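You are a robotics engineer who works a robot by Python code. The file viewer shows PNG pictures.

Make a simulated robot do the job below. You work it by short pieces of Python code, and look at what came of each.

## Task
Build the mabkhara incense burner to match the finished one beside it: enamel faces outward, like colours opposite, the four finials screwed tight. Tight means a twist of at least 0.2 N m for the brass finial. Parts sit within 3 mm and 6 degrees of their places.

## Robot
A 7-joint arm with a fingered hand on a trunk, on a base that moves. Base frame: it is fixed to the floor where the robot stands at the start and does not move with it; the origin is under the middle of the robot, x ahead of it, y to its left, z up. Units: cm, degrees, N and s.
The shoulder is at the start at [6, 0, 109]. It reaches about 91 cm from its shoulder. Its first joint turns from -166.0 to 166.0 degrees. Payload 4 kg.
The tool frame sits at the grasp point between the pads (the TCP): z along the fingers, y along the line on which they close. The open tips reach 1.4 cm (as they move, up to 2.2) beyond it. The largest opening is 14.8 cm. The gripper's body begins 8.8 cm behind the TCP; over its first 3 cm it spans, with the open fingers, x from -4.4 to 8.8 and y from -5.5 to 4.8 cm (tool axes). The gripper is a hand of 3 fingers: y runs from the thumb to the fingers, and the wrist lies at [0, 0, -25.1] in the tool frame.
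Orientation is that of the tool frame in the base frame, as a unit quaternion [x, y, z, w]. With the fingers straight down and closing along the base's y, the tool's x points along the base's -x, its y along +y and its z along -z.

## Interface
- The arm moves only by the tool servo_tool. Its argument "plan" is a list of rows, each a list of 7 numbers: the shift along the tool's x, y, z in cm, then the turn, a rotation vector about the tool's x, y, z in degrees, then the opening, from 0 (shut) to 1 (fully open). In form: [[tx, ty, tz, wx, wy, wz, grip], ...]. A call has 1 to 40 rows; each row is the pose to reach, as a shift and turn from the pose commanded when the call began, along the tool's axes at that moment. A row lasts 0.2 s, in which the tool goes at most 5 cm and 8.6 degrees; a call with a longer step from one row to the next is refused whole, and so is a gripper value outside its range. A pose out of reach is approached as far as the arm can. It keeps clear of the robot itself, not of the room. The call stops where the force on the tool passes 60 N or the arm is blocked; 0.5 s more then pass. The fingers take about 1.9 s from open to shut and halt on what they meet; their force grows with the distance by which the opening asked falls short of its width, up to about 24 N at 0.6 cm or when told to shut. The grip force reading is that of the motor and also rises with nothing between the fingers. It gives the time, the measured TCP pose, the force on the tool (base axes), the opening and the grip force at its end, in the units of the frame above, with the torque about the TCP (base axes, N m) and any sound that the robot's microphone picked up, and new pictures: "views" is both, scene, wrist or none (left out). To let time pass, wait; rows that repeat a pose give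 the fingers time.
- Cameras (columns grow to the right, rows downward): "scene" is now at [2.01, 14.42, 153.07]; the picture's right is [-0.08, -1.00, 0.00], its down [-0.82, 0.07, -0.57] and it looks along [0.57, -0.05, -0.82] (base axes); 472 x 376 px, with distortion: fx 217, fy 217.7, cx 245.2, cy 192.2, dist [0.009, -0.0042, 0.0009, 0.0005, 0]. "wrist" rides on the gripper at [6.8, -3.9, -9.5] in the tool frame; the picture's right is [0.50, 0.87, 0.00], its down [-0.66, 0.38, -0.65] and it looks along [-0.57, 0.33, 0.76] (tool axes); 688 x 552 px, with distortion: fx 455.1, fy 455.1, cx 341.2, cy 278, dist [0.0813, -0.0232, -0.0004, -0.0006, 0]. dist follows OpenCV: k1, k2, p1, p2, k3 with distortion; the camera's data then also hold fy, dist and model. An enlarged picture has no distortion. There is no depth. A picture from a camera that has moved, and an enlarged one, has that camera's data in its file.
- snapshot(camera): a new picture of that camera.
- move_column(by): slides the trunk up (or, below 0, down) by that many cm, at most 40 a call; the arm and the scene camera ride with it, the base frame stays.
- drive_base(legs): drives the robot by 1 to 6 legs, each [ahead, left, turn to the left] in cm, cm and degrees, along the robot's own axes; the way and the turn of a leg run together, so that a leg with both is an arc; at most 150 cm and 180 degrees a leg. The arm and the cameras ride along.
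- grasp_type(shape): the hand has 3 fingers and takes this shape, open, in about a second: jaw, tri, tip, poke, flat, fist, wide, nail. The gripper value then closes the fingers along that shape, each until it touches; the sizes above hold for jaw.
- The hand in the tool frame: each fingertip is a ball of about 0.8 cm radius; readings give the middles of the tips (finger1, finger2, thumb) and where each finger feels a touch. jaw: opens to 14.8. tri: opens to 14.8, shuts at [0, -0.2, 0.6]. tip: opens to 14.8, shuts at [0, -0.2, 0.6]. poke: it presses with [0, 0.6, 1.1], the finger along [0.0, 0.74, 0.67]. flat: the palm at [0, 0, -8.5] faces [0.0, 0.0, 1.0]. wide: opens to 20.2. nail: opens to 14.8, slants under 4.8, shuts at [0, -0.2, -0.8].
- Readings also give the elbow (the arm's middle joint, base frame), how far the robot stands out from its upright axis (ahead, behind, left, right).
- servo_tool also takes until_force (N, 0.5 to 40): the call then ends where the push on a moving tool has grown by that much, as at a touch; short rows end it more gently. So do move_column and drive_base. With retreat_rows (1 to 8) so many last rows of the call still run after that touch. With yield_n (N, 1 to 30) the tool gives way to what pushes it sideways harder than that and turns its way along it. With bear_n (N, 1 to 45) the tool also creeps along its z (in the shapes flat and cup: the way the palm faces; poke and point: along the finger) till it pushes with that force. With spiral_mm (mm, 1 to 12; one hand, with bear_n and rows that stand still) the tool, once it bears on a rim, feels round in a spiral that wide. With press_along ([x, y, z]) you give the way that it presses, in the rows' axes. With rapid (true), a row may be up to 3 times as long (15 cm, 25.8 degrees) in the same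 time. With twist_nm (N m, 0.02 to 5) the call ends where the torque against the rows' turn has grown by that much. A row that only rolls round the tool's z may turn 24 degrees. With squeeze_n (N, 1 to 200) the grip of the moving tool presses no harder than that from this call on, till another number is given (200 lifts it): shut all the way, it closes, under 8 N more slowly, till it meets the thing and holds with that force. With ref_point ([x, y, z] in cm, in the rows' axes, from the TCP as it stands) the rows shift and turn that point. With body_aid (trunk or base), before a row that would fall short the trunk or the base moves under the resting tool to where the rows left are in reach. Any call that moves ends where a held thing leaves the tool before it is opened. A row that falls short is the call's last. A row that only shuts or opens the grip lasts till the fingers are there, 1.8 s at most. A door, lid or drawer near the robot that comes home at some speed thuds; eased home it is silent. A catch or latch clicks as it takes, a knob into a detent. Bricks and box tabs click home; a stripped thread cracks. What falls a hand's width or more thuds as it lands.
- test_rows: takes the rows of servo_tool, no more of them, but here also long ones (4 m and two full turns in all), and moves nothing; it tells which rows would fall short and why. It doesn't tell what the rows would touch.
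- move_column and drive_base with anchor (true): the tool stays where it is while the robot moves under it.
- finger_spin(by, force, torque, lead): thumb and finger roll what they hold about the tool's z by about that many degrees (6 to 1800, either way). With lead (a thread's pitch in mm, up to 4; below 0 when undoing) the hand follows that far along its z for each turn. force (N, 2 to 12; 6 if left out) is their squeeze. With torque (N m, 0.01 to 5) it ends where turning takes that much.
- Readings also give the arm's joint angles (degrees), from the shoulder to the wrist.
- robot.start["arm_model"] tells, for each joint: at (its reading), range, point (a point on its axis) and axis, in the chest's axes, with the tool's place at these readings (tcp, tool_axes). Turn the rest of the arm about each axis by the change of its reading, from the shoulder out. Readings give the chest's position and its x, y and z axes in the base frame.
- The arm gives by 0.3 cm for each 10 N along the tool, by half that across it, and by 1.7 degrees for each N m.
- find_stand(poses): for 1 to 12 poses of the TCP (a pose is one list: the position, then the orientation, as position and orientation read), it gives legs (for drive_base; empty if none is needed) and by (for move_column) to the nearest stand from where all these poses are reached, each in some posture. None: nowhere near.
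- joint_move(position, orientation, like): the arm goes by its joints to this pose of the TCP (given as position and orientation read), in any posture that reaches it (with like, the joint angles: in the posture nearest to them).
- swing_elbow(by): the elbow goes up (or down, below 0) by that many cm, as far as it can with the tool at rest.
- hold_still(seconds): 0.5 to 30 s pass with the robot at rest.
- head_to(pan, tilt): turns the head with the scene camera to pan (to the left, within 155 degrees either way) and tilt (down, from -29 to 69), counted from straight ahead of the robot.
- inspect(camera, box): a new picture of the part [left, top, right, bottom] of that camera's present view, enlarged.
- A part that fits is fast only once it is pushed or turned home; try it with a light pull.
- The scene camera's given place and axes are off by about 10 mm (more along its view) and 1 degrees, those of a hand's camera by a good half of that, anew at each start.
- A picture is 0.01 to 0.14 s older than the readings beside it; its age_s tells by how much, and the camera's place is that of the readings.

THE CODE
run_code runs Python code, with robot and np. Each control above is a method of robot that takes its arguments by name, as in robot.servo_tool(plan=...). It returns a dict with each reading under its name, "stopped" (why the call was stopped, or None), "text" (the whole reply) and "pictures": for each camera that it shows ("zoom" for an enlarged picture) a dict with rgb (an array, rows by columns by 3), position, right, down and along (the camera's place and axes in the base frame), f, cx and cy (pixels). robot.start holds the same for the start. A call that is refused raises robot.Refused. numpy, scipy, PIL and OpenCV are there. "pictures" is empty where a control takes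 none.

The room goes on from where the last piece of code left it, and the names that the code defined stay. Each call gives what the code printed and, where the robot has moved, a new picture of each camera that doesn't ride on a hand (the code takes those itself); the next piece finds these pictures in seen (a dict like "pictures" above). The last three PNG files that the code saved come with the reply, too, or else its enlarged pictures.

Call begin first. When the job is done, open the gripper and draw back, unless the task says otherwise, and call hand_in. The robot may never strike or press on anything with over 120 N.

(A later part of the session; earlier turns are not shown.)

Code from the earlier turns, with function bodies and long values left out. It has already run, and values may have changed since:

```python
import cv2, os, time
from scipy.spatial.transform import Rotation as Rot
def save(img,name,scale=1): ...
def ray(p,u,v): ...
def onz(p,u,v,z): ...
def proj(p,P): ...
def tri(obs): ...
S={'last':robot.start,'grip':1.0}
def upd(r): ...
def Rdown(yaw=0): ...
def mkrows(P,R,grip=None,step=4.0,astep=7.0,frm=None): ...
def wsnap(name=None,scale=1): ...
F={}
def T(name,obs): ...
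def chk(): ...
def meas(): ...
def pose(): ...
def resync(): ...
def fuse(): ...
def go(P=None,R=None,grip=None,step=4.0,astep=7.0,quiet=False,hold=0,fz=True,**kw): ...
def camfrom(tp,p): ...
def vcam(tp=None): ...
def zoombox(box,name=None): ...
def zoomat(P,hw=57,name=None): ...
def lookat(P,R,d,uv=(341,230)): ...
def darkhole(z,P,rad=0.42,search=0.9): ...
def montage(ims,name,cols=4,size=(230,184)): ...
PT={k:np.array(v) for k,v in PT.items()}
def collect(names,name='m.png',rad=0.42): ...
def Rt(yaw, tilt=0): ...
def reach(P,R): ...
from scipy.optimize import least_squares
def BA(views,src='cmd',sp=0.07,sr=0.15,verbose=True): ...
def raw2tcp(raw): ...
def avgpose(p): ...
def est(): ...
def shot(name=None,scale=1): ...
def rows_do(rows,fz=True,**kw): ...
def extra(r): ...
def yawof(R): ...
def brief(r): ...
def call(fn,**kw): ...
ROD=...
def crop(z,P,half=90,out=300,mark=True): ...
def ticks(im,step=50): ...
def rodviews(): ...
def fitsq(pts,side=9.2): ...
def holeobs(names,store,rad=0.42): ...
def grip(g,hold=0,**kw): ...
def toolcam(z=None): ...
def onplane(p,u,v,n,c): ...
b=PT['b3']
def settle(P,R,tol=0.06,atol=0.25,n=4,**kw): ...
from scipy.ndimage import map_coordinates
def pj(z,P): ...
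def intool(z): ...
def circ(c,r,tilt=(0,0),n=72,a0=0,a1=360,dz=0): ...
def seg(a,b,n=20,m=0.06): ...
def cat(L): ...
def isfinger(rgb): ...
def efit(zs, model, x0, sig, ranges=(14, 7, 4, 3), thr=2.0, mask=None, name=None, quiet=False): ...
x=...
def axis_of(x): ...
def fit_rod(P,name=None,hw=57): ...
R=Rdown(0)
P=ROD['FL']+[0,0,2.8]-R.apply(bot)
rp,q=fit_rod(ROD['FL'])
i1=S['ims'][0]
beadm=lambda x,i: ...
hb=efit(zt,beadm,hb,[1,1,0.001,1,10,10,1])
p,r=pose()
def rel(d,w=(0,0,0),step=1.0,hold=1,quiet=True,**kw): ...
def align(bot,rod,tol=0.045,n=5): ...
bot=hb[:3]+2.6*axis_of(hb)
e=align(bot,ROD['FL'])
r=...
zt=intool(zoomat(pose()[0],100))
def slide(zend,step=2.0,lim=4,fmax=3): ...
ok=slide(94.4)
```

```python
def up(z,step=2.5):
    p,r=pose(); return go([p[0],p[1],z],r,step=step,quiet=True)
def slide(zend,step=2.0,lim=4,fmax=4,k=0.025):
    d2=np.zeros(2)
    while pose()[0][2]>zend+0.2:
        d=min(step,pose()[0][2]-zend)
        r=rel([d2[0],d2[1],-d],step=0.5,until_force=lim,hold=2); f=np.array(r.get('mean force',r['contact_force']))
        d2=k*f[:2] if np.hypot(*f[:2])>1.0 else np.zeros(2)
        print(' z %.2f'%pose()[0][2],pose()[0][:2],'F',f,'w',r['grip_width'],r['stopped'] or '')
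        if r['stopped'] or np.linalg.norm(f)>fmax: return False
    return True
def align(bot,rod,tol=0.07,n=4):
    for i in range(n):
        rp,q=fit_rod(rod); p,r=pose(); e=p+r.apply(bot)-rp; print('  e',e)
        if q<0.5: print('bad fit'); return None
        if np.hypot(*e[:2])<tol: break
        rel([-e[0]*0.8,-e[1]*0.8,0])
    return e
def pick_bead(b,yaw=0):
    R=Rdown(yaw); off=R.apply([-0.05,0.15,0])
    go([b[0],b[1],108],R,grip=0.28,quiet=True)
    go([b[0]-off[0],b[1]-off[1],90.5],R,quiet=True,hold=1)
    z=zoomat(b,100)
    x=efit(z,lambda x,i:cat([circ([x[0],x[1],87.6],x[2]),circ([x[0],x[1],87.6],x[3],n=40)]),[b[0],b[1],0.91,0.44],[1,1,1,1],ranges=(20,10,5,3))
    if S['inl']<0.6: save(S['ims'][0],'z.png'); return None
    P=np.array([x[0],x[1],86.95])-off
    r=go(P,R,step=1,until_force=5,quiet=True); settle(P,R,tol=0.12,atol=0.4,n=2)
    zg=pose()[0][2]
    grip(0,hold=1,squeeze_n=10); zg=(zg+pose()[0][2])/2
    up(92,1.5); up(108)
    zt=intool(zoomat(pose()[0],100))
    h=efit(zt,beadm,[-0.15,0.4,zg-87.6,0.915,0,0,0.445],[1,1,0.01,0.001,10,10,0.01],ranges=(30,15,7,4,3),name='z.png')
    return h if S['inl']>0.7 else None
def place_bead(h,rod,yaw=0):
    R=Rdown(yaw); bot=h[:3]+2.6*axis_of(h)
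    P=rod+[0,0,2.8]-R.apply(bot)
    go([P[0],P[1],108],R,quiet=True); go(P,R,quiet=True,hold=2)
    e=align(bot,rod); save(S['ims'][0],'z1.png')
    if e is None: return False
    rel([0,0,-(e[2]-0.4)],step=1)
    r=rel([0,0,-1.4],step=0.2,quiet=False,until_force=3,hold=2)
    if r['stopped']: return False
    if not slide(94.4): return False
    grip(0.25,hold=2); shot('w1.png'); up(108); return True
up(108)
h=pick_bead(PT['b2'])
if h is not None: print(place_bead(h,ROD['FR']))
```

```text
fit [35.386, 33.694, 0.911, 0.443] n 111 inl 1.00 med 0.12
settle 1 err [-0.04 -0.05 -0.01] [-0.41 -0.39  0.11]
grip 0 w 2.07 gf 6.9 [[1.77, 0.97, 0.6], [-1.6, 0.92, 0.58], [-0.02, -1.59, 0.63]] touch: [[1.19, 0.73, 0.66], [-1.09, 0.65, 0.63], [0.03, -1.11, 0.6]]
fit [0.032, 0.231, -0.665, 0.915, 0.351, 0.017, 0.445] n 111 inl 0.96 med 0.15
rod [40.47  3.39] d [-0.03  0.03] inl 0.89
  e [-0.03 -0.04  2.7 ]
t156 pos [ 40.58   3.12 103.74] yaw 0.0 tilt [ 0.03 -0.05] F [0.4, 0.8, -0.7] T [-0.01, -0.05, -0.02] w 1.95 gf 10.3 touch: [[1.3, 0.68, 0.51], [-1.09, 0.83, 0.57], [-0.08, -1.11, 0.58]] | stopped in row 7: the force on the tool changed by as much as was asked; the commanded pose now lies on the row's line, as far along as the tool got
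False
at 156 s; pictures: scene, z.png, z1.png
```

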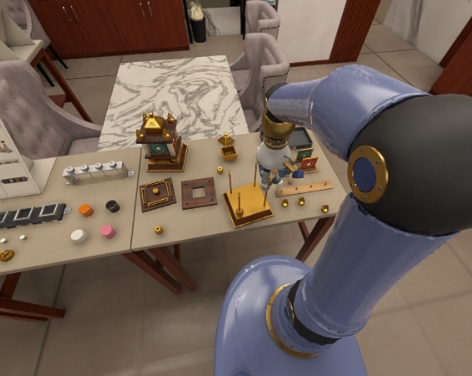

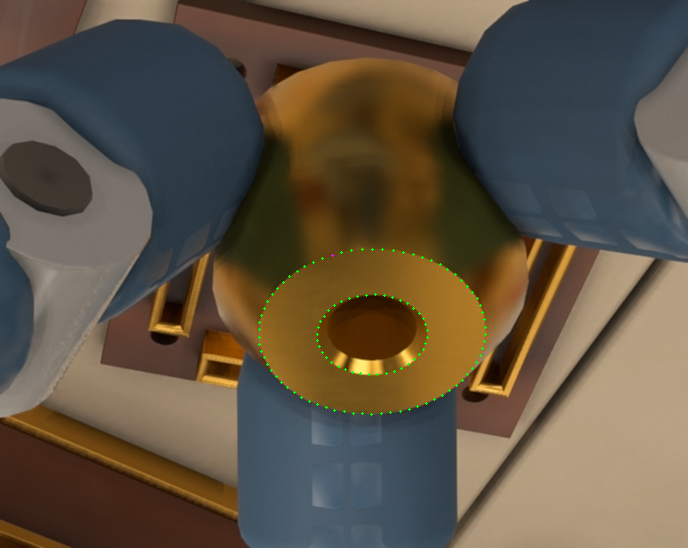

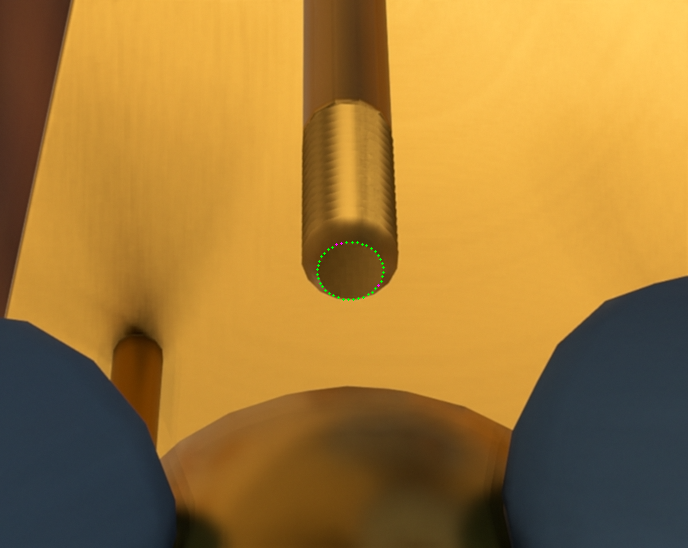

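```python
zt=intool(zoomat(pose()[0],100))
h2=efit(zt,beadm,h,[1,1,0.3,0.001,10,10,0.01],ranges=(15,7,4,3),name='z.png')
p,r=pose(); print(p+r.apply(h2[:3]+2.6*axis_of(h2))-ROD['FR'])
r=rel([0,0,-1.0],step=0.15,quiet=False,until_force=4,hold=2)
if not r['stopped'] and slide(94.4):
    grip(0.25,hold=2); shot('w1.png'); up(108)
```

```text
fit [-0.071, 0.19, -0.652, 0.915, -1.607, 1.535, 0.444] n 112 inl 0.96 med 0.19
[ 0.08  0.02 -0.23]
t158 pos [ 40.61   3.17 102.63] yaw 0.0 tilt [-0.06 -0.04] F [0.25, 0.48, -0.27] T [0.0, 0.04, 0.02] w 1.93 gf 9.6 touch: [[1.13, 0.65, 0.53], [-1.15, 0.8, 0.61], [-0.06, -1.11, 0.61]]
 z 100.61 [40.54  3.1 ] F [2.65 0.42 0.29] w 1.93 
 z 98.51 [40.63  3.12] F [ 0.86  0.18 -0.97] w 1.93 
 z 96.58 [40.6   3.18] F [ 0.62 -0.06 -0.75] w 1.93 
 z 94.61 [40.56  3.18] F [ 0.08  0.29 -0.63] w 1.93 
 z 94.39 [40.53  3.21] F [-0.29  0.04 -0.71] w 1.93 
grip 0.25 w 3.7 gf 0.1 [[2.26, 1.3, 0.59], [-2.31, 1.34, 0.58], [-0.02, -2.67, 0.62]]
at 168 s; pictures: scene, z.png, w1.png
```

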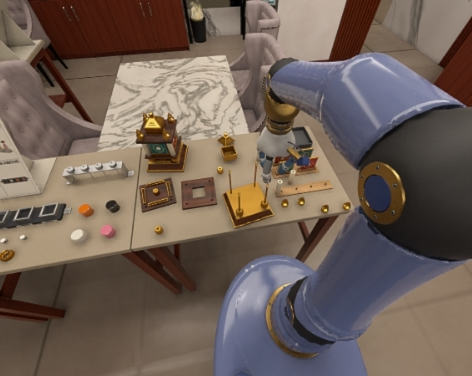

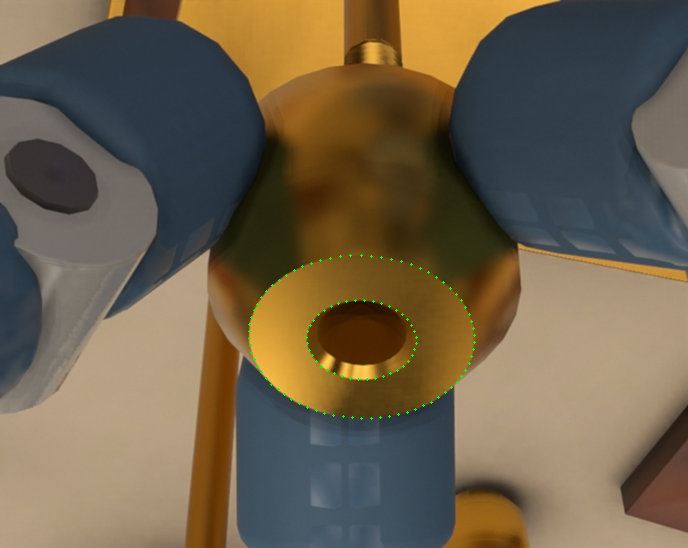

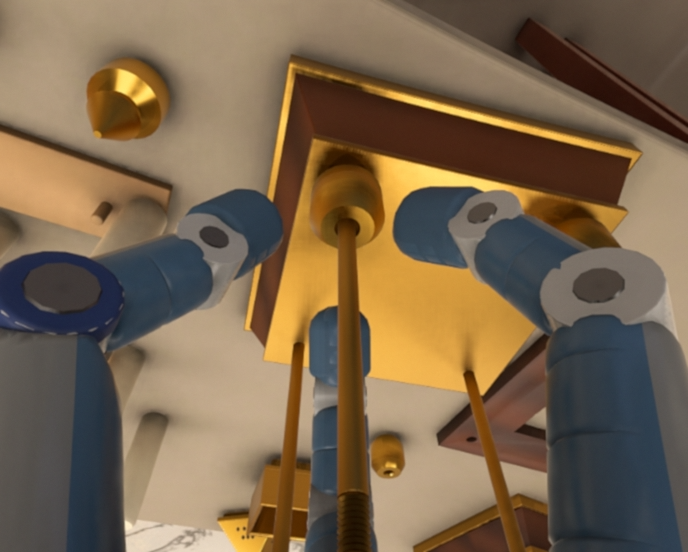

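```python
def pick_bead(b,yaw=0):
    R=Rdown(yaw); off=R.apply([-0.05,0.15,0])
    go([b[0],b[1],108],R,grip=0.28,quiet=True)
    go([b[0]-off[0],b[1]-off[1],90.5],R,quiet=True,hold=1)
    z=zoomat(b,100)
    x=efit(z,lambda x,i:cat([circ([x[0],x[1],87.6],x[2]),circ([x[0],x[1],87.6],x[3],n=40)]),[b[0],b[1],0.91,0.44],[1,1,1,1],ranges=(20,10,5,3))
    if S['inl']<0.6: save(S['ims'][0],'z.png'); return None
    P=np.array([x[0],x[1],86.95])-off
    r=go(P,R,step=1,until_force=5,quiet=True); settle(P,R,tol=0.12,atol=0.4,n=2)
    zg=pose()[0][2]
    grip(0,hold=5,squeeze_n=10); zg=(zg+pose()[0][2])/2
    up(92,1.5); up(108)
    zt=intool(zoomat(pose()[0],100))
    h=efit(zt,beadm,[-0.05,0.3,zg-87.6,0.911,0,0,0.443],[1,1,0.01,0.001,10,10,0.01],ranges=(30,15,7,4,3),name='z.png')
    return h if S['inl']>0.7 else None
def enter(d=1.4,lim=3.5):
    zt=pose()[0][2]-d
    for i in range(3):
        r=rel([0,0,zt-pose()[0][2]],step=0.2,until_force=lim,hold=2); f=np.array(r.get('mean force',r['contact_force']))
        print(' enter',pose()[0],f,'stopped' if r['stopped'] else '')
        if not r['stopped']: return True
        r=upd(robot.hold_still(seconds=0.6)); est(); f=np.array(r.get('mean force',r['contact_force'])); print('  rest',f)
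        if f[2]>2: return False
    return False
def place_bead(h,rod,yaw=0):
    R=Rdown(yaw); bot=h[:3]+2.6*axis_of(h)
    P=rod+[0,0,2.8]-R.apply(bot)
    go([P[0],P[1],108],R,quiet=True); go(P,R,quiet=True,hold=2)
    zt=intool(zoomat(pose()[0],100))
    h=efit(zt,beadm,h,[1,1,0.01,0.001,10,10,0.01],ranges=(15,7,4,3),name='z.png'); bot=h[:3]+2.6*axis_of(h)
    e=align(bot,rod); save(S['ims'][0],'z1.png')
    if e is None: return False
    rel([0,0,-(e[2]-0.4)],step=1)
    if not enter(): return False
    if not slide(94.4): return False
    grip(0.25,hold=2); shot('w1.png'); up(108); return True
h=pick_bead(PT['b1'],-30)
if h is not None: print(place_bead(h,ROD['BL'],-45))
os.remove('z.png')
```

```text
fit [35.744, 39.866, 0.909, 0.443] n 109 inl 0.93 med 0.17
settle 1 err [ 0.09 -0.   -0.05] [-0.26  0.47 -0.4 ]
grip 0 w 2.17 gf 9.9 [[1.7, 0.89, 0.42], [-1.59, 0.94, 0.52], [-0.03, -1.69, 0.48]] touch: [[1.24, 0.66, 0.54], [-1.01, 0.69, 0.63], [0.01, -1.07, 0.53]]
fit [0.193, 0.315, -0.7, 0.892, 1.967, -0.57, 0.434] n 110 inl 0.96 med 0.19
fit [0.16, 0.313, -0.702, 0.895, 0.602, -0.188, 0.435] n 108 inl 0.95 med 0.23
rod [46.88 14.8 ] d [-0.09  0.12] inl 0.85
  e [ 0.11 -0.08  2.8 ]
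rod [46.96 14.81] d [-0.01  0.13] inl 0.86
  e [-0.09  0.09  2.83]
rod [47.04 14.7 ] d [0.07 0.01] inl 0.85
  e [0.06 0.1  2.85]
rod [46.93 14.6 ] d [-0.04 -0.08] inl 0.87
  e [-0.02  0.    2.76]
 enter [ 46.79  14.39 102.99] [-0.16  0.12 -0.57] 
 z 101.06 [46.83 14.32] F [ 0.39  0.69 -0.62] w 2.06 
 z 99.02 [46.92 14.34] F [ 0.08 -0.29 -0.95] w 2.14 
 z 96.98 [46.9  14.53] F [-0.63  0.22 -0.35] w 2.19 
 z 94.93 [46.87 14.41] F [-0.22  1.21 -0.51] w 2.19 
 z 94.50 [46.92 14.46] F [-0.51  0.25 -0.27] w 2.19 
grip 0.25 w 3.9 gf 0.1 [[2.38, 1.3, 0.47], [-2.38, 1.25, 0.63], [-0.01, -2.61, 0.41]] 
True
at 199 s; pictures: scene, z1.png, w1.png
```

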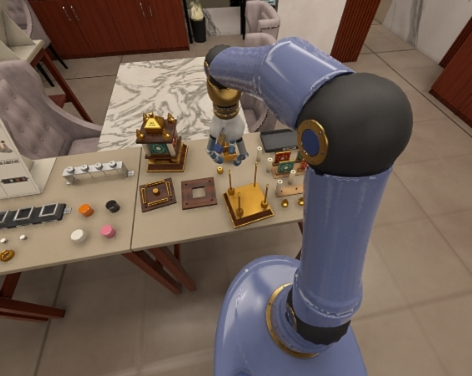

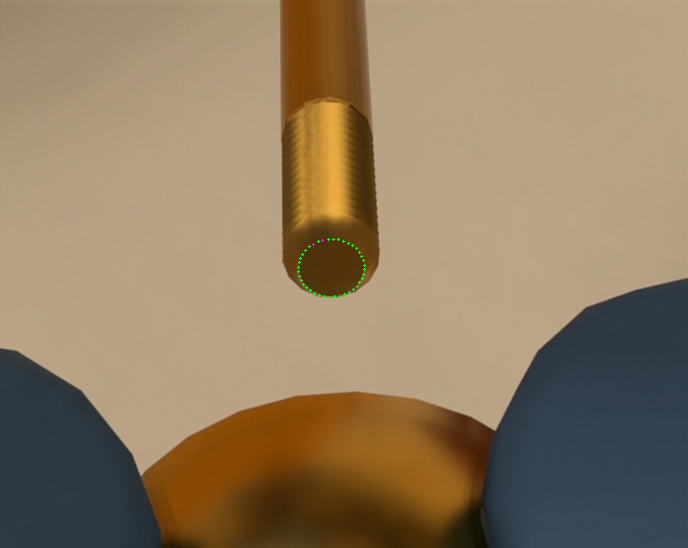

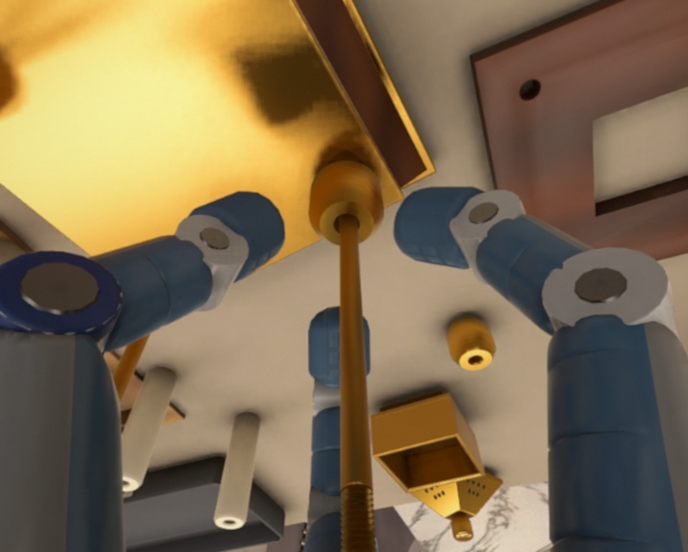

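```python
def efit(zs,model,x0,sig,ranges=(14,7,4,3),thr=2.0,mask=None,name=None,quiet=False):
    if isinstance(zs,dict): zs=[zs]
    x0=np.array(x0,float); x=x0.copy(); sig=np.array(sig,float); fr=sig>0
    G=[cv2.GaussianBlur(z['rgb'].astype(np.float32),(0,0),0.9) for z in zs]
    Mk=[mask(z['rgb']) if mask else np.zeros(z['rgb'].shape[:2],bool) for z in zs]
    def full(y): x=x0.copy(); x[fr]=y; return x
    for rg in ranges:
        D=[]
        for i,z in enumerate(zs):
            P,Tn=model(x,i); u=pj(z,P); t=pj(z,P+0.01*Tn)-u; t/=np.linalg.norm(t,axis=1)[:,None]; nn=np.stack([-t[:,1],t[:,0]],1)
            s=np.arange(-rg-1,rg+1.01,0.5); g=0
            for o in (-2,0,2):
                q=u[:,None]+nn[:,None]*s[None,:,None]+o*t[:,None]
                g=g+np.stack([map_coordinates(G[i][...,c],[q[...,1],q[...,0]],order=1,mode='nearest') for c in range(3)],-1)/3
            d=np.linalg.norm(g[:,2:]-g[:,:-2],axis=-1); s=s[1:-1]
            k=np.argmax(np.sqrt(d)*np.exp(-0.5*(s/(1.5*rg))**2),1); ar=np.arange(len(k)); k2=np.clip(k,1,len(s)-2)
            a,b_,c=d[ar,k2-1],d[ar,k2],d[ar,k2+1]; off=np.clip(0.5*(a-c)/np.minimum(a-2*b_+c,-1e-6),-1,1)*0.5
            e=u+nn*(s[k2]+off)[:,None]; H,Wd=z['rgb'].shape[:2]
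            ok=(k==k2)&(b_>thr)&(e[:,0]>3)&(e[:,0]<Wd-4)&(e[:,1]>3)&(e[:,1]<H-4)
            ok&=~Mk[i][np.clip(e[:,1],0,H-1).astype(int),np.clip(e[:,0],0,Wd-1).astype(int)]
            D.append((e,nn,ok))
        c=max(0.8,rg/5)
        def raw(x): return np.concatenate([(((pj(z,model(x,i)[0])-D[i][0])*D[i][1]).sum(1))[D[i][2]] for i,z in enumerate(zs)])
        def res(y):
            r=raw(full(y)); return np.concatenate([np.sign(r)*c*np.sqrt(np.log1p((r/c)**2)),(y-x0[fr])/sig[fr]])
        x=full(least_squares(res,x[fr],x_scale=sig[fr].clip(0.1,10)).x)
    rr=raw(x)
    if not quiet: print('fit',x.round(3).tolist(),'n',len(rr),'inl %.2f'%np.mean(abs(rr)<1.2),'med %.2f'%np.median(abs(rr)))
    ims=[]
    for i,z in enumerate(zs):
        im=z['rgb'].copy()
        for (u,v),ok in zip(pj(z,model(x,i)[0]),D[i][2]): 
            if abs(u)<5000 and abs(v)<5000: cv2.circle(im,(int(round(u)),int(round(v))),1,(0,255,0) if ok else (255,0,255),-1)
        ims.append(im)
    S['ims']=ims; S['inl']=np.mean(abs(rr)<1.2) if len(rr) else 0
    if name: save(np.hstack(ims),name)
    return x
go(lookat([68,14,88],Rdown(-45),30),Rdown(-45),hold=2)
BW=[zoomat([69,14,88],130,'z0.png')]
go(lookat([68,14,88],Rdown(20),30),Rdown(20),hold=2)
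BW.append(zoomat([69,14,88],130,'z1.png'))
```

```text
t200 pos [ 59.48  16.2  102.61] yaw -45.0 tilt [-0.05 -0.13] F [1.01, 0.08, 0.28] T [-0.02, 0.01, -0.03] w 3.9 gf 0.1 
t203 pos [ 62.88   7.27 102.95] yaw 20.1 tilt [0.46 0.03] F [0.23, -0.23, -0.31] T [0.03, -0.01, -0.04] w 3.9 gf 0.0
at 203 s; pictures: scene, z0.png, z1.png
```

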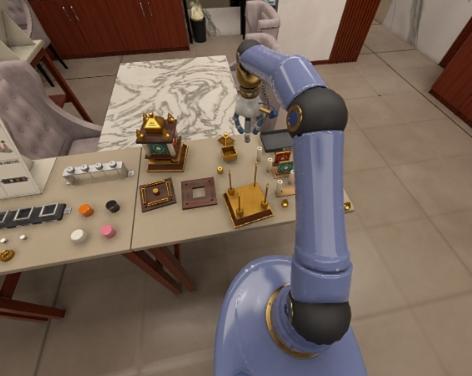

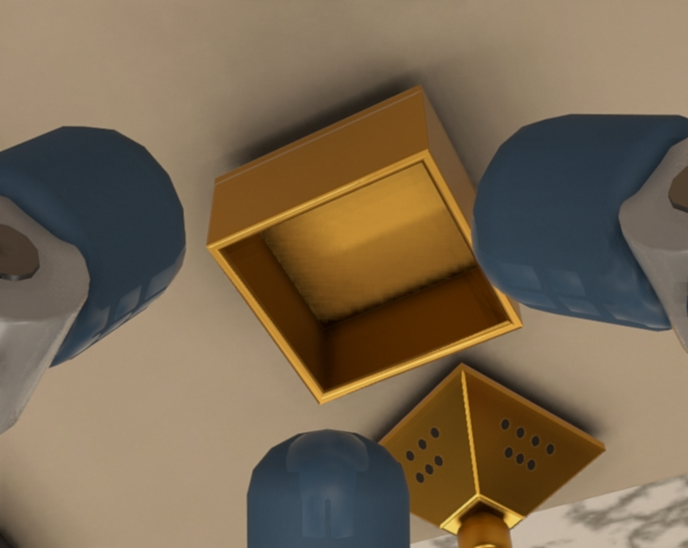

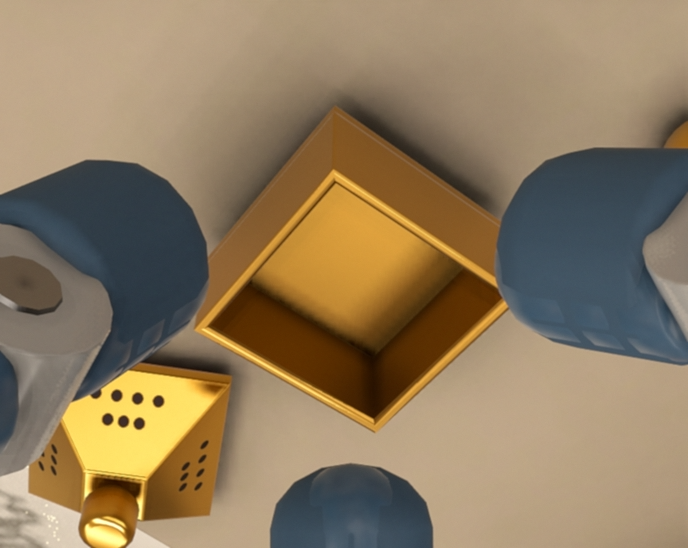

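```python
T('bowlFR',[(BW[0],207,247),(BW[1],333,171)])
T('bowlBR',[(BW[0],320,404),(BW[1],195,329)])
T('bowlBL',[(BW[0],522,326),(BW[1],375,432)])
T('bowlFRb',[(BW[0],215,179),(BW[1],336,105)])
T('lidL',[(BW[0],463,364),(BW[1],231,375)])
T('lidL2',[(BW[0],605,447),(BW[1],211,515)])
print(onz(BW[0],427,151,F['bowlFR'][2]))
up(108)
def pick_bead(b,yaw=0):
    R=Rdown(yaw); off=R.apply([-0.05,0.15,0])
    go([b[0],b[1],108],R,grip=0.28,quiet=True)
    go([b[0]-off[0],b[1]-off[1],90.5+1],R,quiet=True,hold=1)
    z=zoomat(b,100)
    x=efit(z,lambda x,i:cat([circ([x[0],x[1],87.6],x[2]),circ([x[0],x[1],87.6],x[3],n=40)]),[b[0],b[1],0.91,0.44],[1,1,1,1],ranges=(20,10,5,3))
    if S['inl']<0.6: save(S['ims'][0],'z.png'); return None
    P=np.array([x[0],x[1],86.95])-off
    r=go(P,R,step=1,until_force=5,quiet=True); 
    if r['stopped']: brief(r); return None
    settle(P,R,tol=0.12,atol=0.4,n=2)
    grip(0,hold=5,squeeze_n=10); zg=pose()[0][2]
    up(92,1.5); up(108)
    zt=intool(zoomat(pose()[0],100))
    h=efit(zt,beadm,[-0.05,0.3,zg-87.6,0.91,0,0,0.443],[1,1,1,0,10,10,0],ranges=(30,15,7,4,3),name='z.png')
    return h if S['inl']>0.7 else None
def place_bead(h,rod,yaw=0):
    R=Rdown(yaw); bot=h[:3]+2.6*axis_of(h)
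    P=rod+[0,0,2.8]-R.apply(bot)
    go([P[0],P[1],108],R,quiet=True); go(P,R,quiet=True,hold=2)
    zt=intool(zoomat(pose()[0],100))
    h=efit(zt,beadm,h,[1,1,1,0,10,10,0],ranges=(15,7,4,3),name='z.png'); bot=h[:3]+2.6*axis_of(h)
    e=align(bot,rod); save(S['ims'][0],'z1.png')
    if e is None: return False
    rel([0,0,-(e[2]-0.4)],step=1)
    if not enter(): return False
    if not slide(94.4): return False
    grip(0.25,hold=2); shot('w1.png'); up(108); return True
```

```text
bowlFR [66.8  11.19 88.94] [0.08 0.08]
bowlBR [72.45 12.4  88.94] [0.05 0.05]
bowlBL [71.28 18.06 88.89] [0.07 0.07]
bowlFRb [66.75 11.17 85.96] [0.06 0.06]
lidL [75.13 16.05 85.45] [0.03 0.03]
lidL2 [79.53 19.71 85.77] [0.1 0.1]
[65.52 16.83 88.94]
at 204 s; pictures: scene
```

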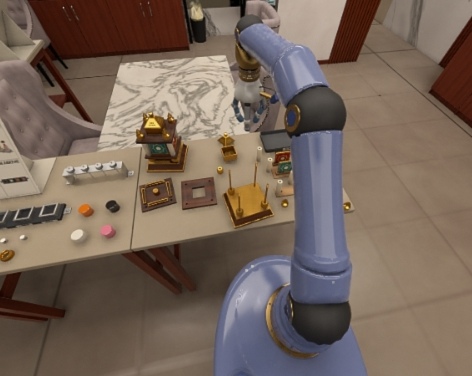

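```python
h=pick_bead(PT['b4'],10)
if h is not None: print(place_bead(h,ROD['BR'],30))
os.remove('z.png')
```

```text
fit [60.527, 18.748, 0.902, 0.439] n 112 inl 0.99 med 0.13
settle 1 err [-0.09 -0.04  0.01] [ 0.14 -0.23 -0.02]
grip 0 w 2.27 gf 7.0 [[1.67, 0.83, 0.61], [-1.57, 0.87, 0.58], [0.02, -1.76, 0.54]] touch: [[1.24, 0.69, 0.57], [-1.05, 0.81, 0.48], [-0.15, -1.21, 0.52]]
fit [0.023, 0.237, -0.646, 0.91, 3.665, 0.507, 0.443] n 109 inl 0.98 med 0.16
fit [-0.001, 0.188, -0.633, 0.91, 2.691, 0.383, 0.443] n 112 inl 0.96 med 0.19
rod [49.44  5.83] d [0.04 0.04] inl 0.88
  e [ 0.01 -0.08  2.79]
rod [49.39  5.79] d [-0.  0.] inl 0.82
  e [0.07 0.07 2.66]
rod [49.38  5.74] d [-0.01 -0.05] inl 0.85
  e [-0.03 -0.    2.67]
 enter [ 49.38   5.8  103.73] [ 0.6 -1.  -0.8] stopped
  rest [ 1.33  0.2  -1.14]
 enter [ 49.36   5.89 102.92] [2.43 0.1  0.39] 
 z 100.92 [49.35  5.92] F [3.1  0.23 0.75] w 2.27 
 z 98.89 [49.47  5.84] F [ 0.13 -0.15 -0.92] w 2.24 
 z 96.90 [49.39  5.84] F [ 2.38 -0.29  0.52] w 2.26 
 z 94.98 [49.42  5.83] F [ 0.07  0.52 -1.32] w 2.22 
 z 94.34 [49.5   5.86] F [-0.13  0.04 -0.95] w 2.23 
grip 0.25 w 3.69 gf 0.0 [[2.26, 1.3, 0.62], [-2.27, 1.27, 0.64], [-0.02, -2.62, 0.64]] 
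True
at 234 s; pictures: scene, z1.png, w1.png
```

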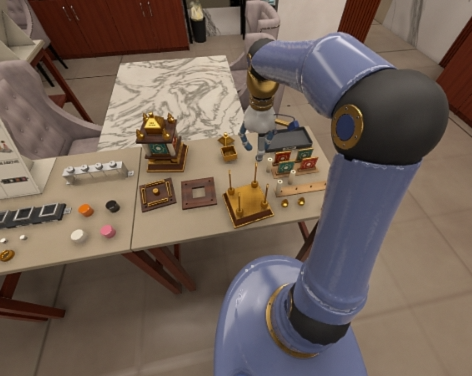

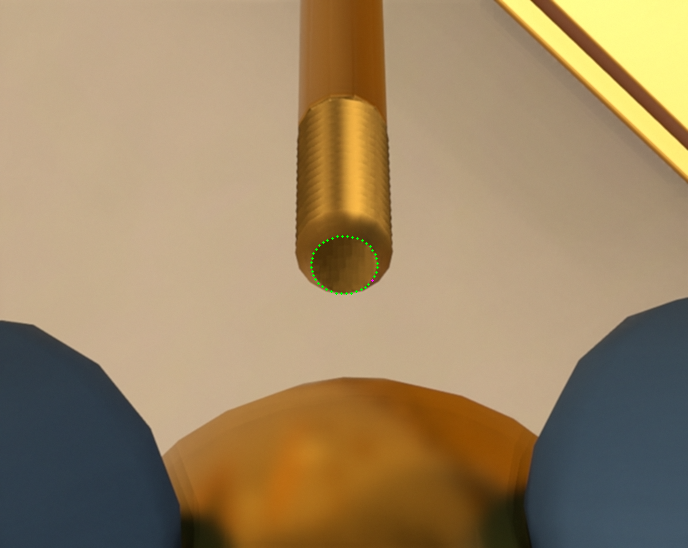

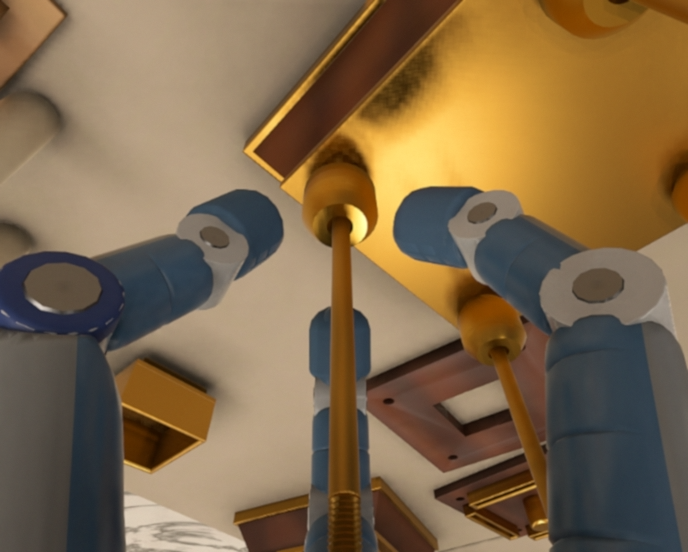

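```python
LP=np.array([51.37,42.88,85.8])
go([47,30,110],Rdown(-14.8),grip=0.6,quiet=True)
go([LP[0]-3,LP[1]-1,108],Rdown(-14.8),quiet=True)
go([LP[0]-1,LP[1],94],Rdown(-14.8),hold=2)
L0=shot(); Lz0=zoomat(LP,200,'z0.png')
go([LP[0]-3,LP[1]+2,95],Rdown(-75),hold=2)
L1=shot(); Lz1=zoomat(LP,200,'z1.png')
```

```text
t239 pos [50.35 43.24 93.96] yaw -14.8 tilt [-0.16  0.03] F [0.39, 0.27, -0.75] T [0.01, 0.0, -0.01] w 8.85 gf 0.1 
t241 pos [48.69 44.78 95.15] yaw -75.0 tilt [0.08 0.17] F [-0.4, -0.18, -0.22] T [-0.03, -0.01, 0.01] w 8.85 gf 0.0
at 241 s; pictures: scene, z0.png, z1.png
```

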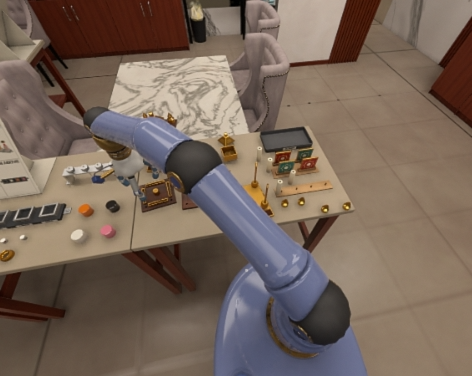

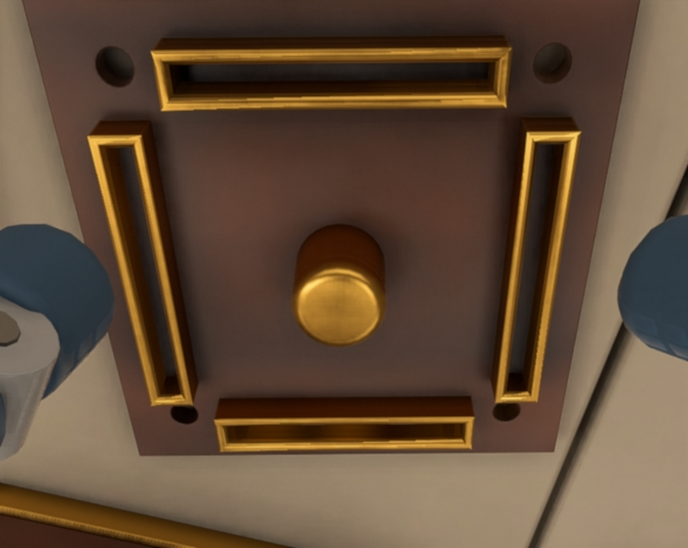

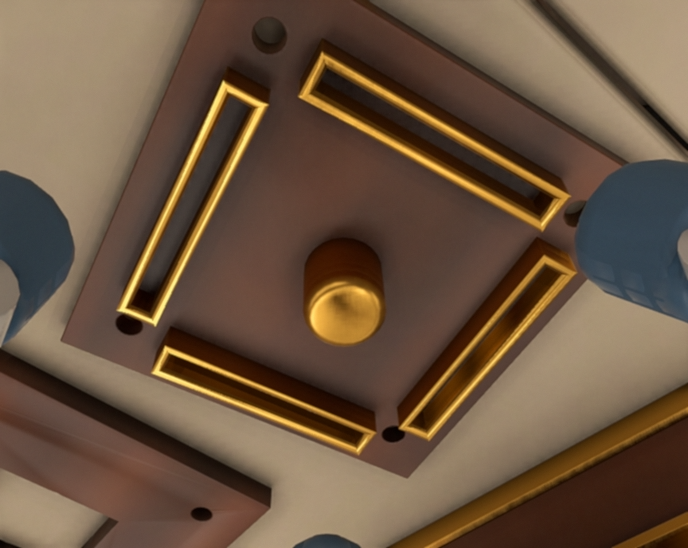

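```python
RL=Rot.from_euler('z',15.16,degrees=True)
def TL(name,obs):
    P,e=tri(obs); print(name,RL.inv().apply(P-LP),np.array(e))
TL('front slot outer R',[(Lz0,151,52),(Lz1,118,310)])
TL('front slot outer L',[(Lz0,511,47),(Lz1,222,80)])
TL('front slot in-side R',[(Lz0,162,110),(Lz1,156,324)])
TL('front slot in-side L',[(Lz0,507,106),(Lz1,268,104)])
TL('mouth R',[(Lz0,167,62),(Lz1,129,306)])
TL('mouth L',[(Lz0,496,58),(Lz1,227,92)])
TL('mouth R2',[(Lz0,173,97),(Lz1,151,315)])
TL('knob',[(Lz0,339,308),(Lz1,345,314)])
TL('corner BR',[(Lz0,139,455),(Lz1,408,477)])
for uv in [(296,300),(385,300)]: print(RL.inv().apply(onz(Lz0,*uv,87.8)-LP))
```

```text
front slot outer R [-5.21 -3.61  0.96] [0.05 0.05]
front slot outer L [-5.28  3.49  0.98] [0.03 0.03]
front slot in-side R [-4.1  -3.6   0.89] [0.04 0.04]
front slot in-side L [-4.15  3.53  0.99] [0.05 0.05]
mouth R [-5.01 -3.34  0.94] [0.07 0.07]
mouth L [-5.05  3.24  0.82] [0.02 0.02]
mouth R2 [-4.36 -3.32  0.96] [0.06 0.06]
knob [-0.05 -0.04  2.03] [0.05 0.05]
corner BR [ 6.31 -6.36 -0.27] [0.03 0.03]
[-0.3 -1.   2. ]
[-0.28  1.03  2.  ]
at 241 s; pictures: none, as the robot has not moved
```

```python
def xf(PT_,x):
    R=Rot.from_rotvec(np.radians([x[3],x[4],0]))*Rot.from_euler('z',x[5],degrees=True)
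    return R.apply(PT_[0])+x[:3],R.apply(PT_[1])
def rot4(L):
    out=[]
    for k in range(4):
        R=Rot.from_euler('z',90*k,degrees=True)
        out+=[(R.apply(l[0]),R.apply(l[1])) for l in L]
    return out
def lplate(g):
    hs,hr,so,si,sl,sh,hp=g
    return cat(rot4([circ([hp,hp,0],hr,n=24),seg([hs,-hs,0],[hs,hs,0],30),seg([so,-sl,sh],[so,sl,sh],20),seg([si,-sl,sh],[si,sl,sh],20),seg([si,sl,sh],[so,sl,sh],5,0.2),seg([si,-sl,sh],[so,-sl,sh],5,0.2)]))
zz=[Lz0,Lz1]
for i in range(2):
    x=efit(zz[i],lambda x,_:xf(lplate(x[6:]),x),list(LP)+[0,0,15.16, 6.2,0.4,5.24,4.12,3.56,0.97,4.61],[1,1,1,1,1,3, .3,.1,.2,.2,.2,.1,0],ranges=(8,5,3,3),mask=isfinger,name='z%d.png'%i)
LG=x[6:]
```

```text
fit [51.243, 42.803, 85.789, 0.065, 0.063, 15.218, 6.212, 0.399, 5.16, 4.066, 3.523, 0.976, 4.61] n 380 inl 0.95 med 0.21
fit [51.307, 42.849, 85.863, 0.082, 0.187, 15.287, 6.203, 0.387, 5.147, 4.072, 3.521, 0.971, 4.61] n 385 inl 0.95 med 0.24
at 241 s; pictures: z0.png, z1.png
```

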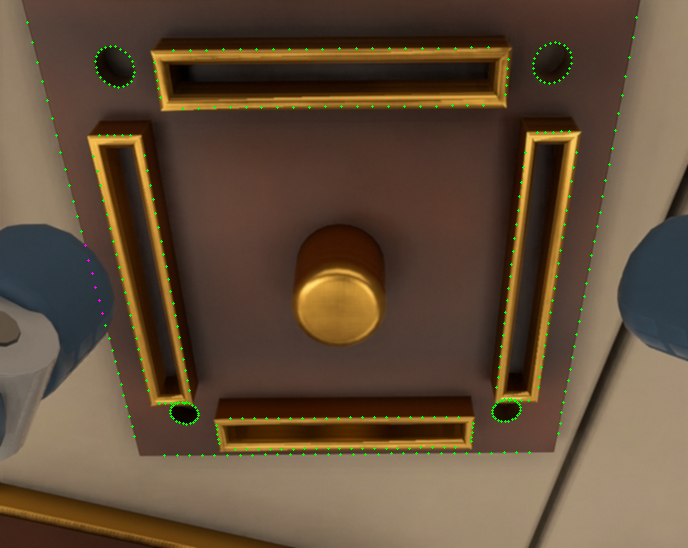

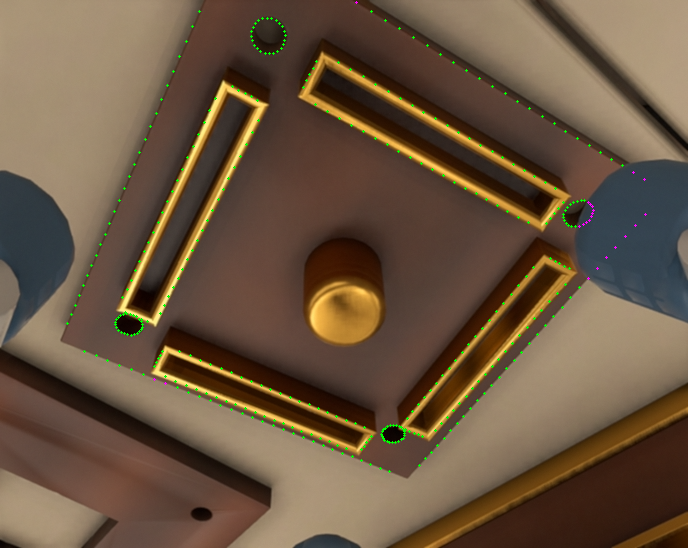

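```python
LG=np.array([6.21,0.395,5.155,4.068,3.522,0.975,4.61]); LPM=lplate(LG)
LP=np.array([51.29,42.84,85.8]); R=Rdown(-14.75)
off=R.apply([0,0.15,0])
go([LP[0]-1,LP[1],94],R,grip=0.25,quiet=True,hold=3)
go(LP-off+[0,0,4.5],R,quiet=True,hold=1); settle(LP-off+[0,0,4.5],R,tol=0.12,atol=0.4,n=2)
go(LP-off+[0,0,1.75],R,step=1,until_force=5); settle(LP-off+[0,0,1.75],R,tol=0.1,atol=0.4,n=2)
grip(0,hold=6,squeeze_n=20); brief(S['last']); gp=pose()
rel([0,0,3],step=0.7,hold=3,quiet=False)
z=shot()
x=efit(z,lambda x,_:xf(LPM,x),list(LP+[0,0,3])+[0,0,15.25],[1,1,1,5,5,5],ranges=(12,8,5,3,3),mask=isfinger,name='z0.png')
```

```text
settle 1 err [ 0.04 -0.04  0.03] [-0.35  0.1   0.04]
t247 pos [51.28 42.9  87.43] yaw -15.2 tilt [-0.02  0.02] F [0.5, 0.1, 0.1] T [-0.01, 0.02, 0.03] w 3.62 gf 0.2 
settle 1 err [ 0.01 -0.    0.07] [0.09 0.02 0.15]
grip 0 w 1.51 gf 14.4 [[1.49, 0.79, 0.61], [-1.41, 0.82, 0.62], [0.07, -1.47, 0.53]] touch: [[0.98, 0.52, 0.61], [-0.95, 0.58, 0.63], [0.0, -0.88, 0.53]]
t250 pos [51.28 42.7  87.61] yaw -14.7 tilt [-0.01  0.11] F [0.03, 0.23, 0.18] T [-0.01, 0.02, 0.0] w 1.51 gf 14.4 touch: [[0.98, 0.52, 0.61], [-0.95, 0.58, 0.63], [0.0, -0.88, 0.53]]
t252 pos [51.33 42.74 90.52] yaw -14.7 tilt [-0.02  0.04] F [0.19, -0.2, -1.46] T [0.01, 0.01, -0.01] w 1.54 gf 20.2 touch: [[0.94, 0.68, 0.54], [-0.99, 0.6, 0.59], [0.01, -0.77, 0.54]]
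fit [51.327, 42.896, 88.831, -1.649, 0.739, 14.182] n 336 inl 0.78 med 0.41
at 252 s; pictures: scene, z0.png
```

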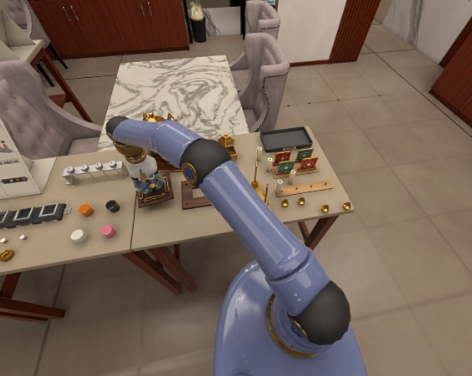

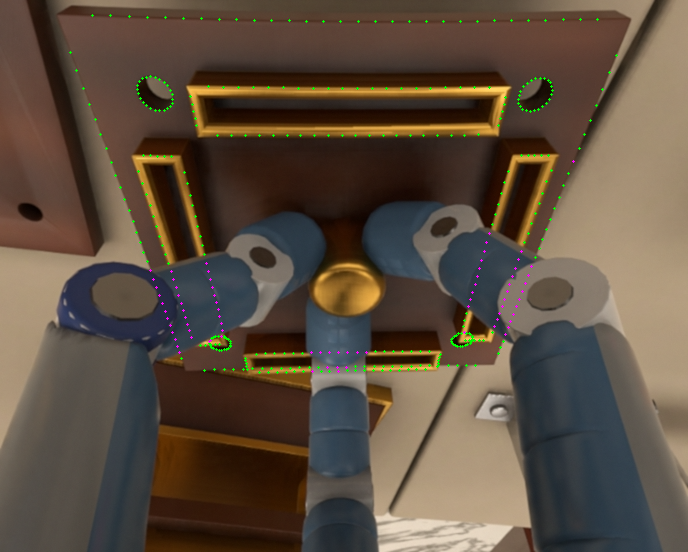

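```python
def x2T(x): return np.array(x[:3]),Rot.from_rotvec(np.radians([x[3],x[4],0]))*Rot.from_euler('z',x[5],degrees=True)
def T2x(P,R):
    z=R.apply([0,0,1]); ax=np.cross([0,0,1],z); s=np.linalg.norm(ax); rv=ax/s*np.arctan2(s,z[2]) if s>1e-9 else np.zeros(3)
    return np.array(list(P)+list(np.degrees(rv[:2]))+[np.degrees((Rot.from_rotvec(rv).inv()*R).as_rotvec()[2])])
def inhand(x,tp=None):
    p,r=tp or pose(); P,R=x2T(x); return r.inv().apply(P-p), r.inv()*R
def inworld(h,tp=None):
    p,r=tp or pose(); return T2x(p+r.apply(h[0]),r*h[1])
def toolfor(h,x):
    P,R=x2T(x); r=R*h[1].inv(); return P-r.apply(h[0]), r
def tiles(boxes): return [zoombox(b) for b in boxes]
HL=inhand(x)
RC=np.mean(list(ROD.values()),0); RYAW=15.28
up(110)
P,R=toolfor(HL,[RC[0],RC[1],112,0,0,RYAW]); go([P[0]+2,25,112],R,quiet=True,step=3); go(P,R,step=3,hold=3)
LB=[[40,0,344,243],[344,0,648,243],[170,200,520,480]]
def fit_held(h,MODEL,boxes,name='z0.png',ranges=(14,8,5,3,3),sig=[1,1,1,5,5,5]):
    zs=tiles(boxes)
    x=efit(zs,lambda x,_:xf(MODEL,x),inworld(h),sig,ranges=ranges,mask=isfinger)
    if name: save(np.hstack(S['ims']),name,0.7 if len(boxes)>2 else 1)
    return inhand(x),x
HL,x=fit_held(HL,LPM,LB)
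for k in ('FR','FL'): rp,q=fit_rod(ROD[k])
_=shot('w.png')
```

```text
BIG RES (array([-0.09, -0.28, -2.12]), array([-0.03, -0.47,  0.1 ])) touch: [[1.04, 0.79, 0.6], [-1.05, 0.65, 0.58], [0.02, -0.8, 0.58]] | out of reach, approached as far as the arm can: row 8 (row 8: the arm is stretched; short by 2.1 cm and 0.0 degrees)
t259 pos [ 43.55   8.68 113.69] yaw -13.6 tilt [0.7  1.64] F [0.14, -0.43, -1.84] T [-0.04, 0.03, 0.02] w 1.51 gf 20.2 touch: [[1.04, 0.84, 0.64], [-1.02, 0.68, 0.63], [-0.01, -0.71, 0.54]]
fit [43.59, 8.972, 112.008, -0.836, -0.189, 15.096] n 327 inl 0.76 med 0.62
rod [40.44  3.4 ] d [-0.06  0.05] inl 1.00
rod [38.02 12.31] d [-0.06  0.06] inl 1.00
at 259 s; pictures: scene, z0.png, w.png
```

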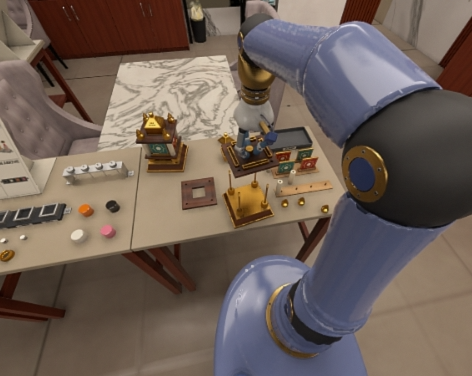

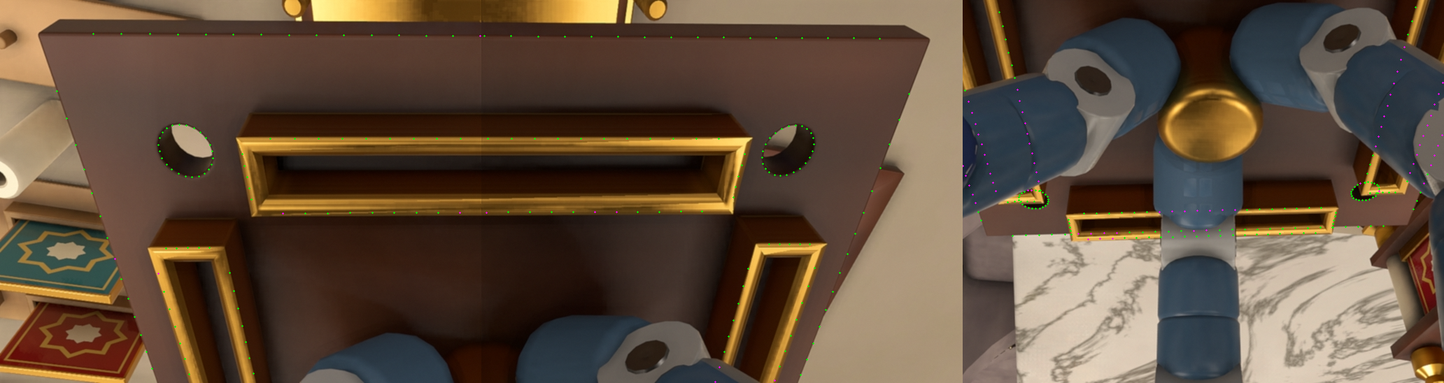

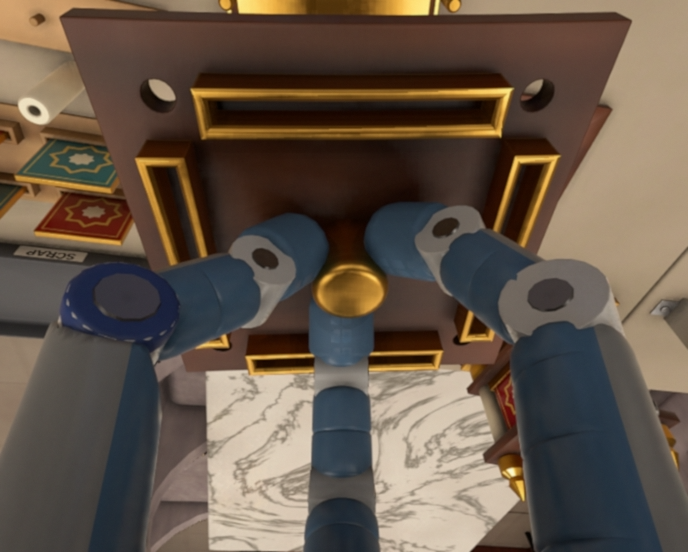

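```python
LPM2=cat(rot4([circ([4.61,4.61,0],0.395,n=60),seg([6.21,-6.21,0],[6.21,6.21,0],70)]))
HL,x=fit_held(HL,LPM2,LB,name=None,ranges=(6,4,3,3))
def servo_part(h,MODEL,boxes,xt,n=4,tol=0.06,atol=0.35,name='z0.png',**kw):
    for i in range(n):
        P,R=toolfor(h,xt); r=go(P,R,quiet=True,hold=2,step=2,until_force=4)
        if r['stopped']: brief(r); break
        h,x=fit_held(h,MODEL,boxes,name=name,**kw); e=x-xt; print('   err',e)
        if np.hypot(*e[:2])<tol and np.abs(e[3:]).max()<atol: break
    return h,x
HL,x=servo_part(HL,LPM2,LB,np.array([RC[0],RC[1],103.3,0,0,RYAW]),ranges=(10,6,4,3))
ims=[]
for k in ('FR','FL'):
    z=zoomat(ROD[k]+[0,0,0.8],57); im=z['rgb'].copy()
    for u,v in pj(z,circ(ROD[k],0.2,n=24)[0]): cv2.circle(im,(int(u),int(v)),1,(0,255,255),-1)
    ims.append(im)
save(np.hstack(ims),'z1.png',0.7)
```

```text
fit [43.59, 8.968, 112.007, -0.805, -0.026, 15.106] n 442 inl 0.76 med 0.42
fit [43.818, 9.18, 103.194, 0.553, -0.185, 15.494] n 439 inl 0.77 med 0.38
   err [ 0.08  0.16 -0.11  0.55 -0.19  0.21]
fit [43.831, 9.03, 103.356, 0.07, -0.048, 15.572] n 440 inl 0.78 med 0.38
   err [ 0.1   0.01  0.06  0.07 -0.05  0.29]
fit [43.684, 9.047, 103.316, 0.118, 0.456, 15.016] n 440 inl 0.78 med 0.39
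   err [-0.05  0.02  0.02  0.12  0.46 -0.26]
fit [43.777, 9.015, 103.318, 0.094, 0.01, 14.721] n 437 inl 0.77 med 0.39
   err [ 0.04 -0.01  0.02  0.09  0.01 -0.56]
at 265 s; pictures: scene, z0.png, z1.png
```

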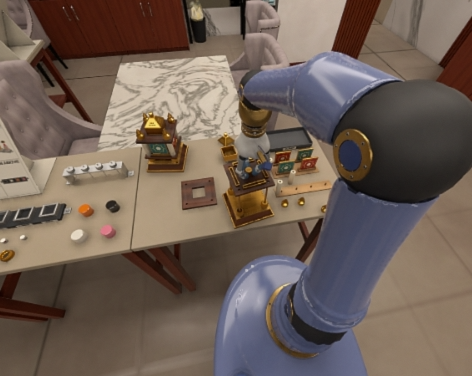

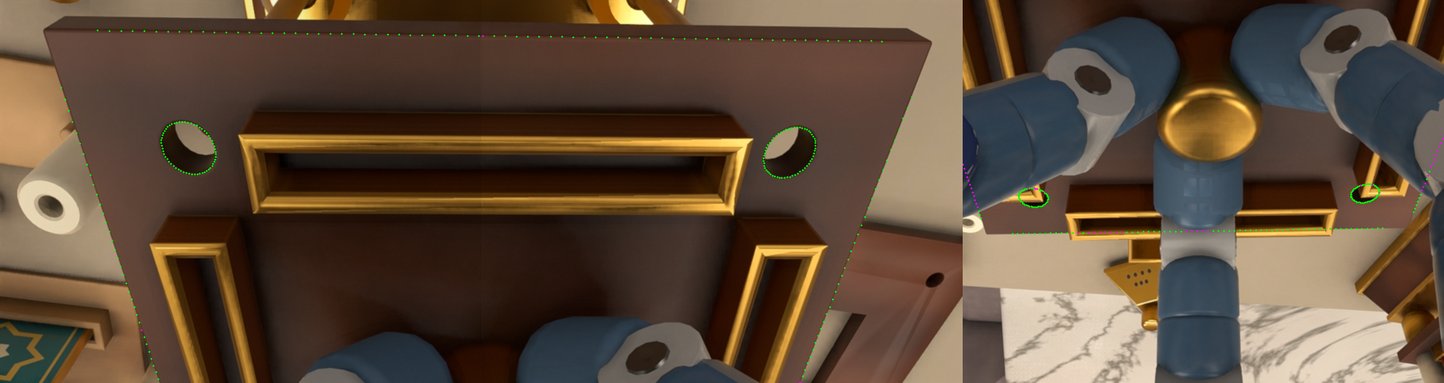

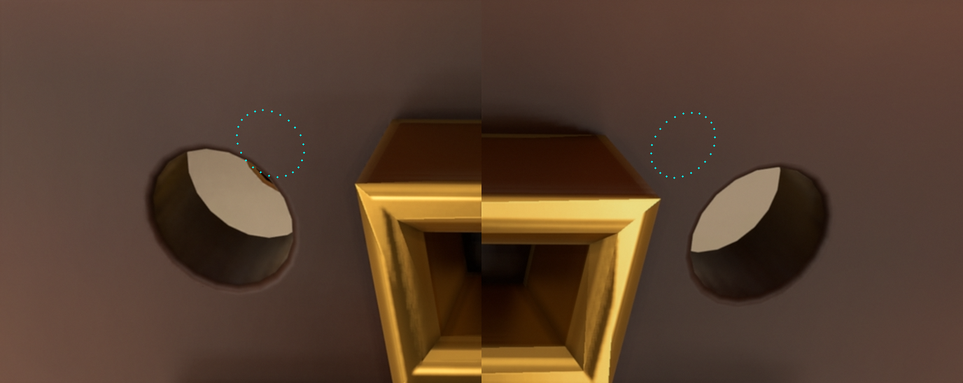

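```python
rel([0,0,0],w=(0,0,0.45))
HL,x=fit_held(HL,LPM2,LB,name=None,ranges=(10,6,4,3))
print(enter(1.6,3))
HL,x=fit_held(HL,LPM2,LB,ranges=(14,8,4,3))
```

```text
fit [43.726, 9.048, 103.286, 0.079, -0.104, 15.278] n 436 inl 0.77 med 0.38
 enter [ 43.68   8.66 103.4 ] [ 0.34  0.02 -2.16] 
True
fit [43.716, 8.958, 101.705, 0.015, -0.057, 15.125] n 424 inl 0.71 med 0.47
at 268 s; pictures: scene, z0.png
```

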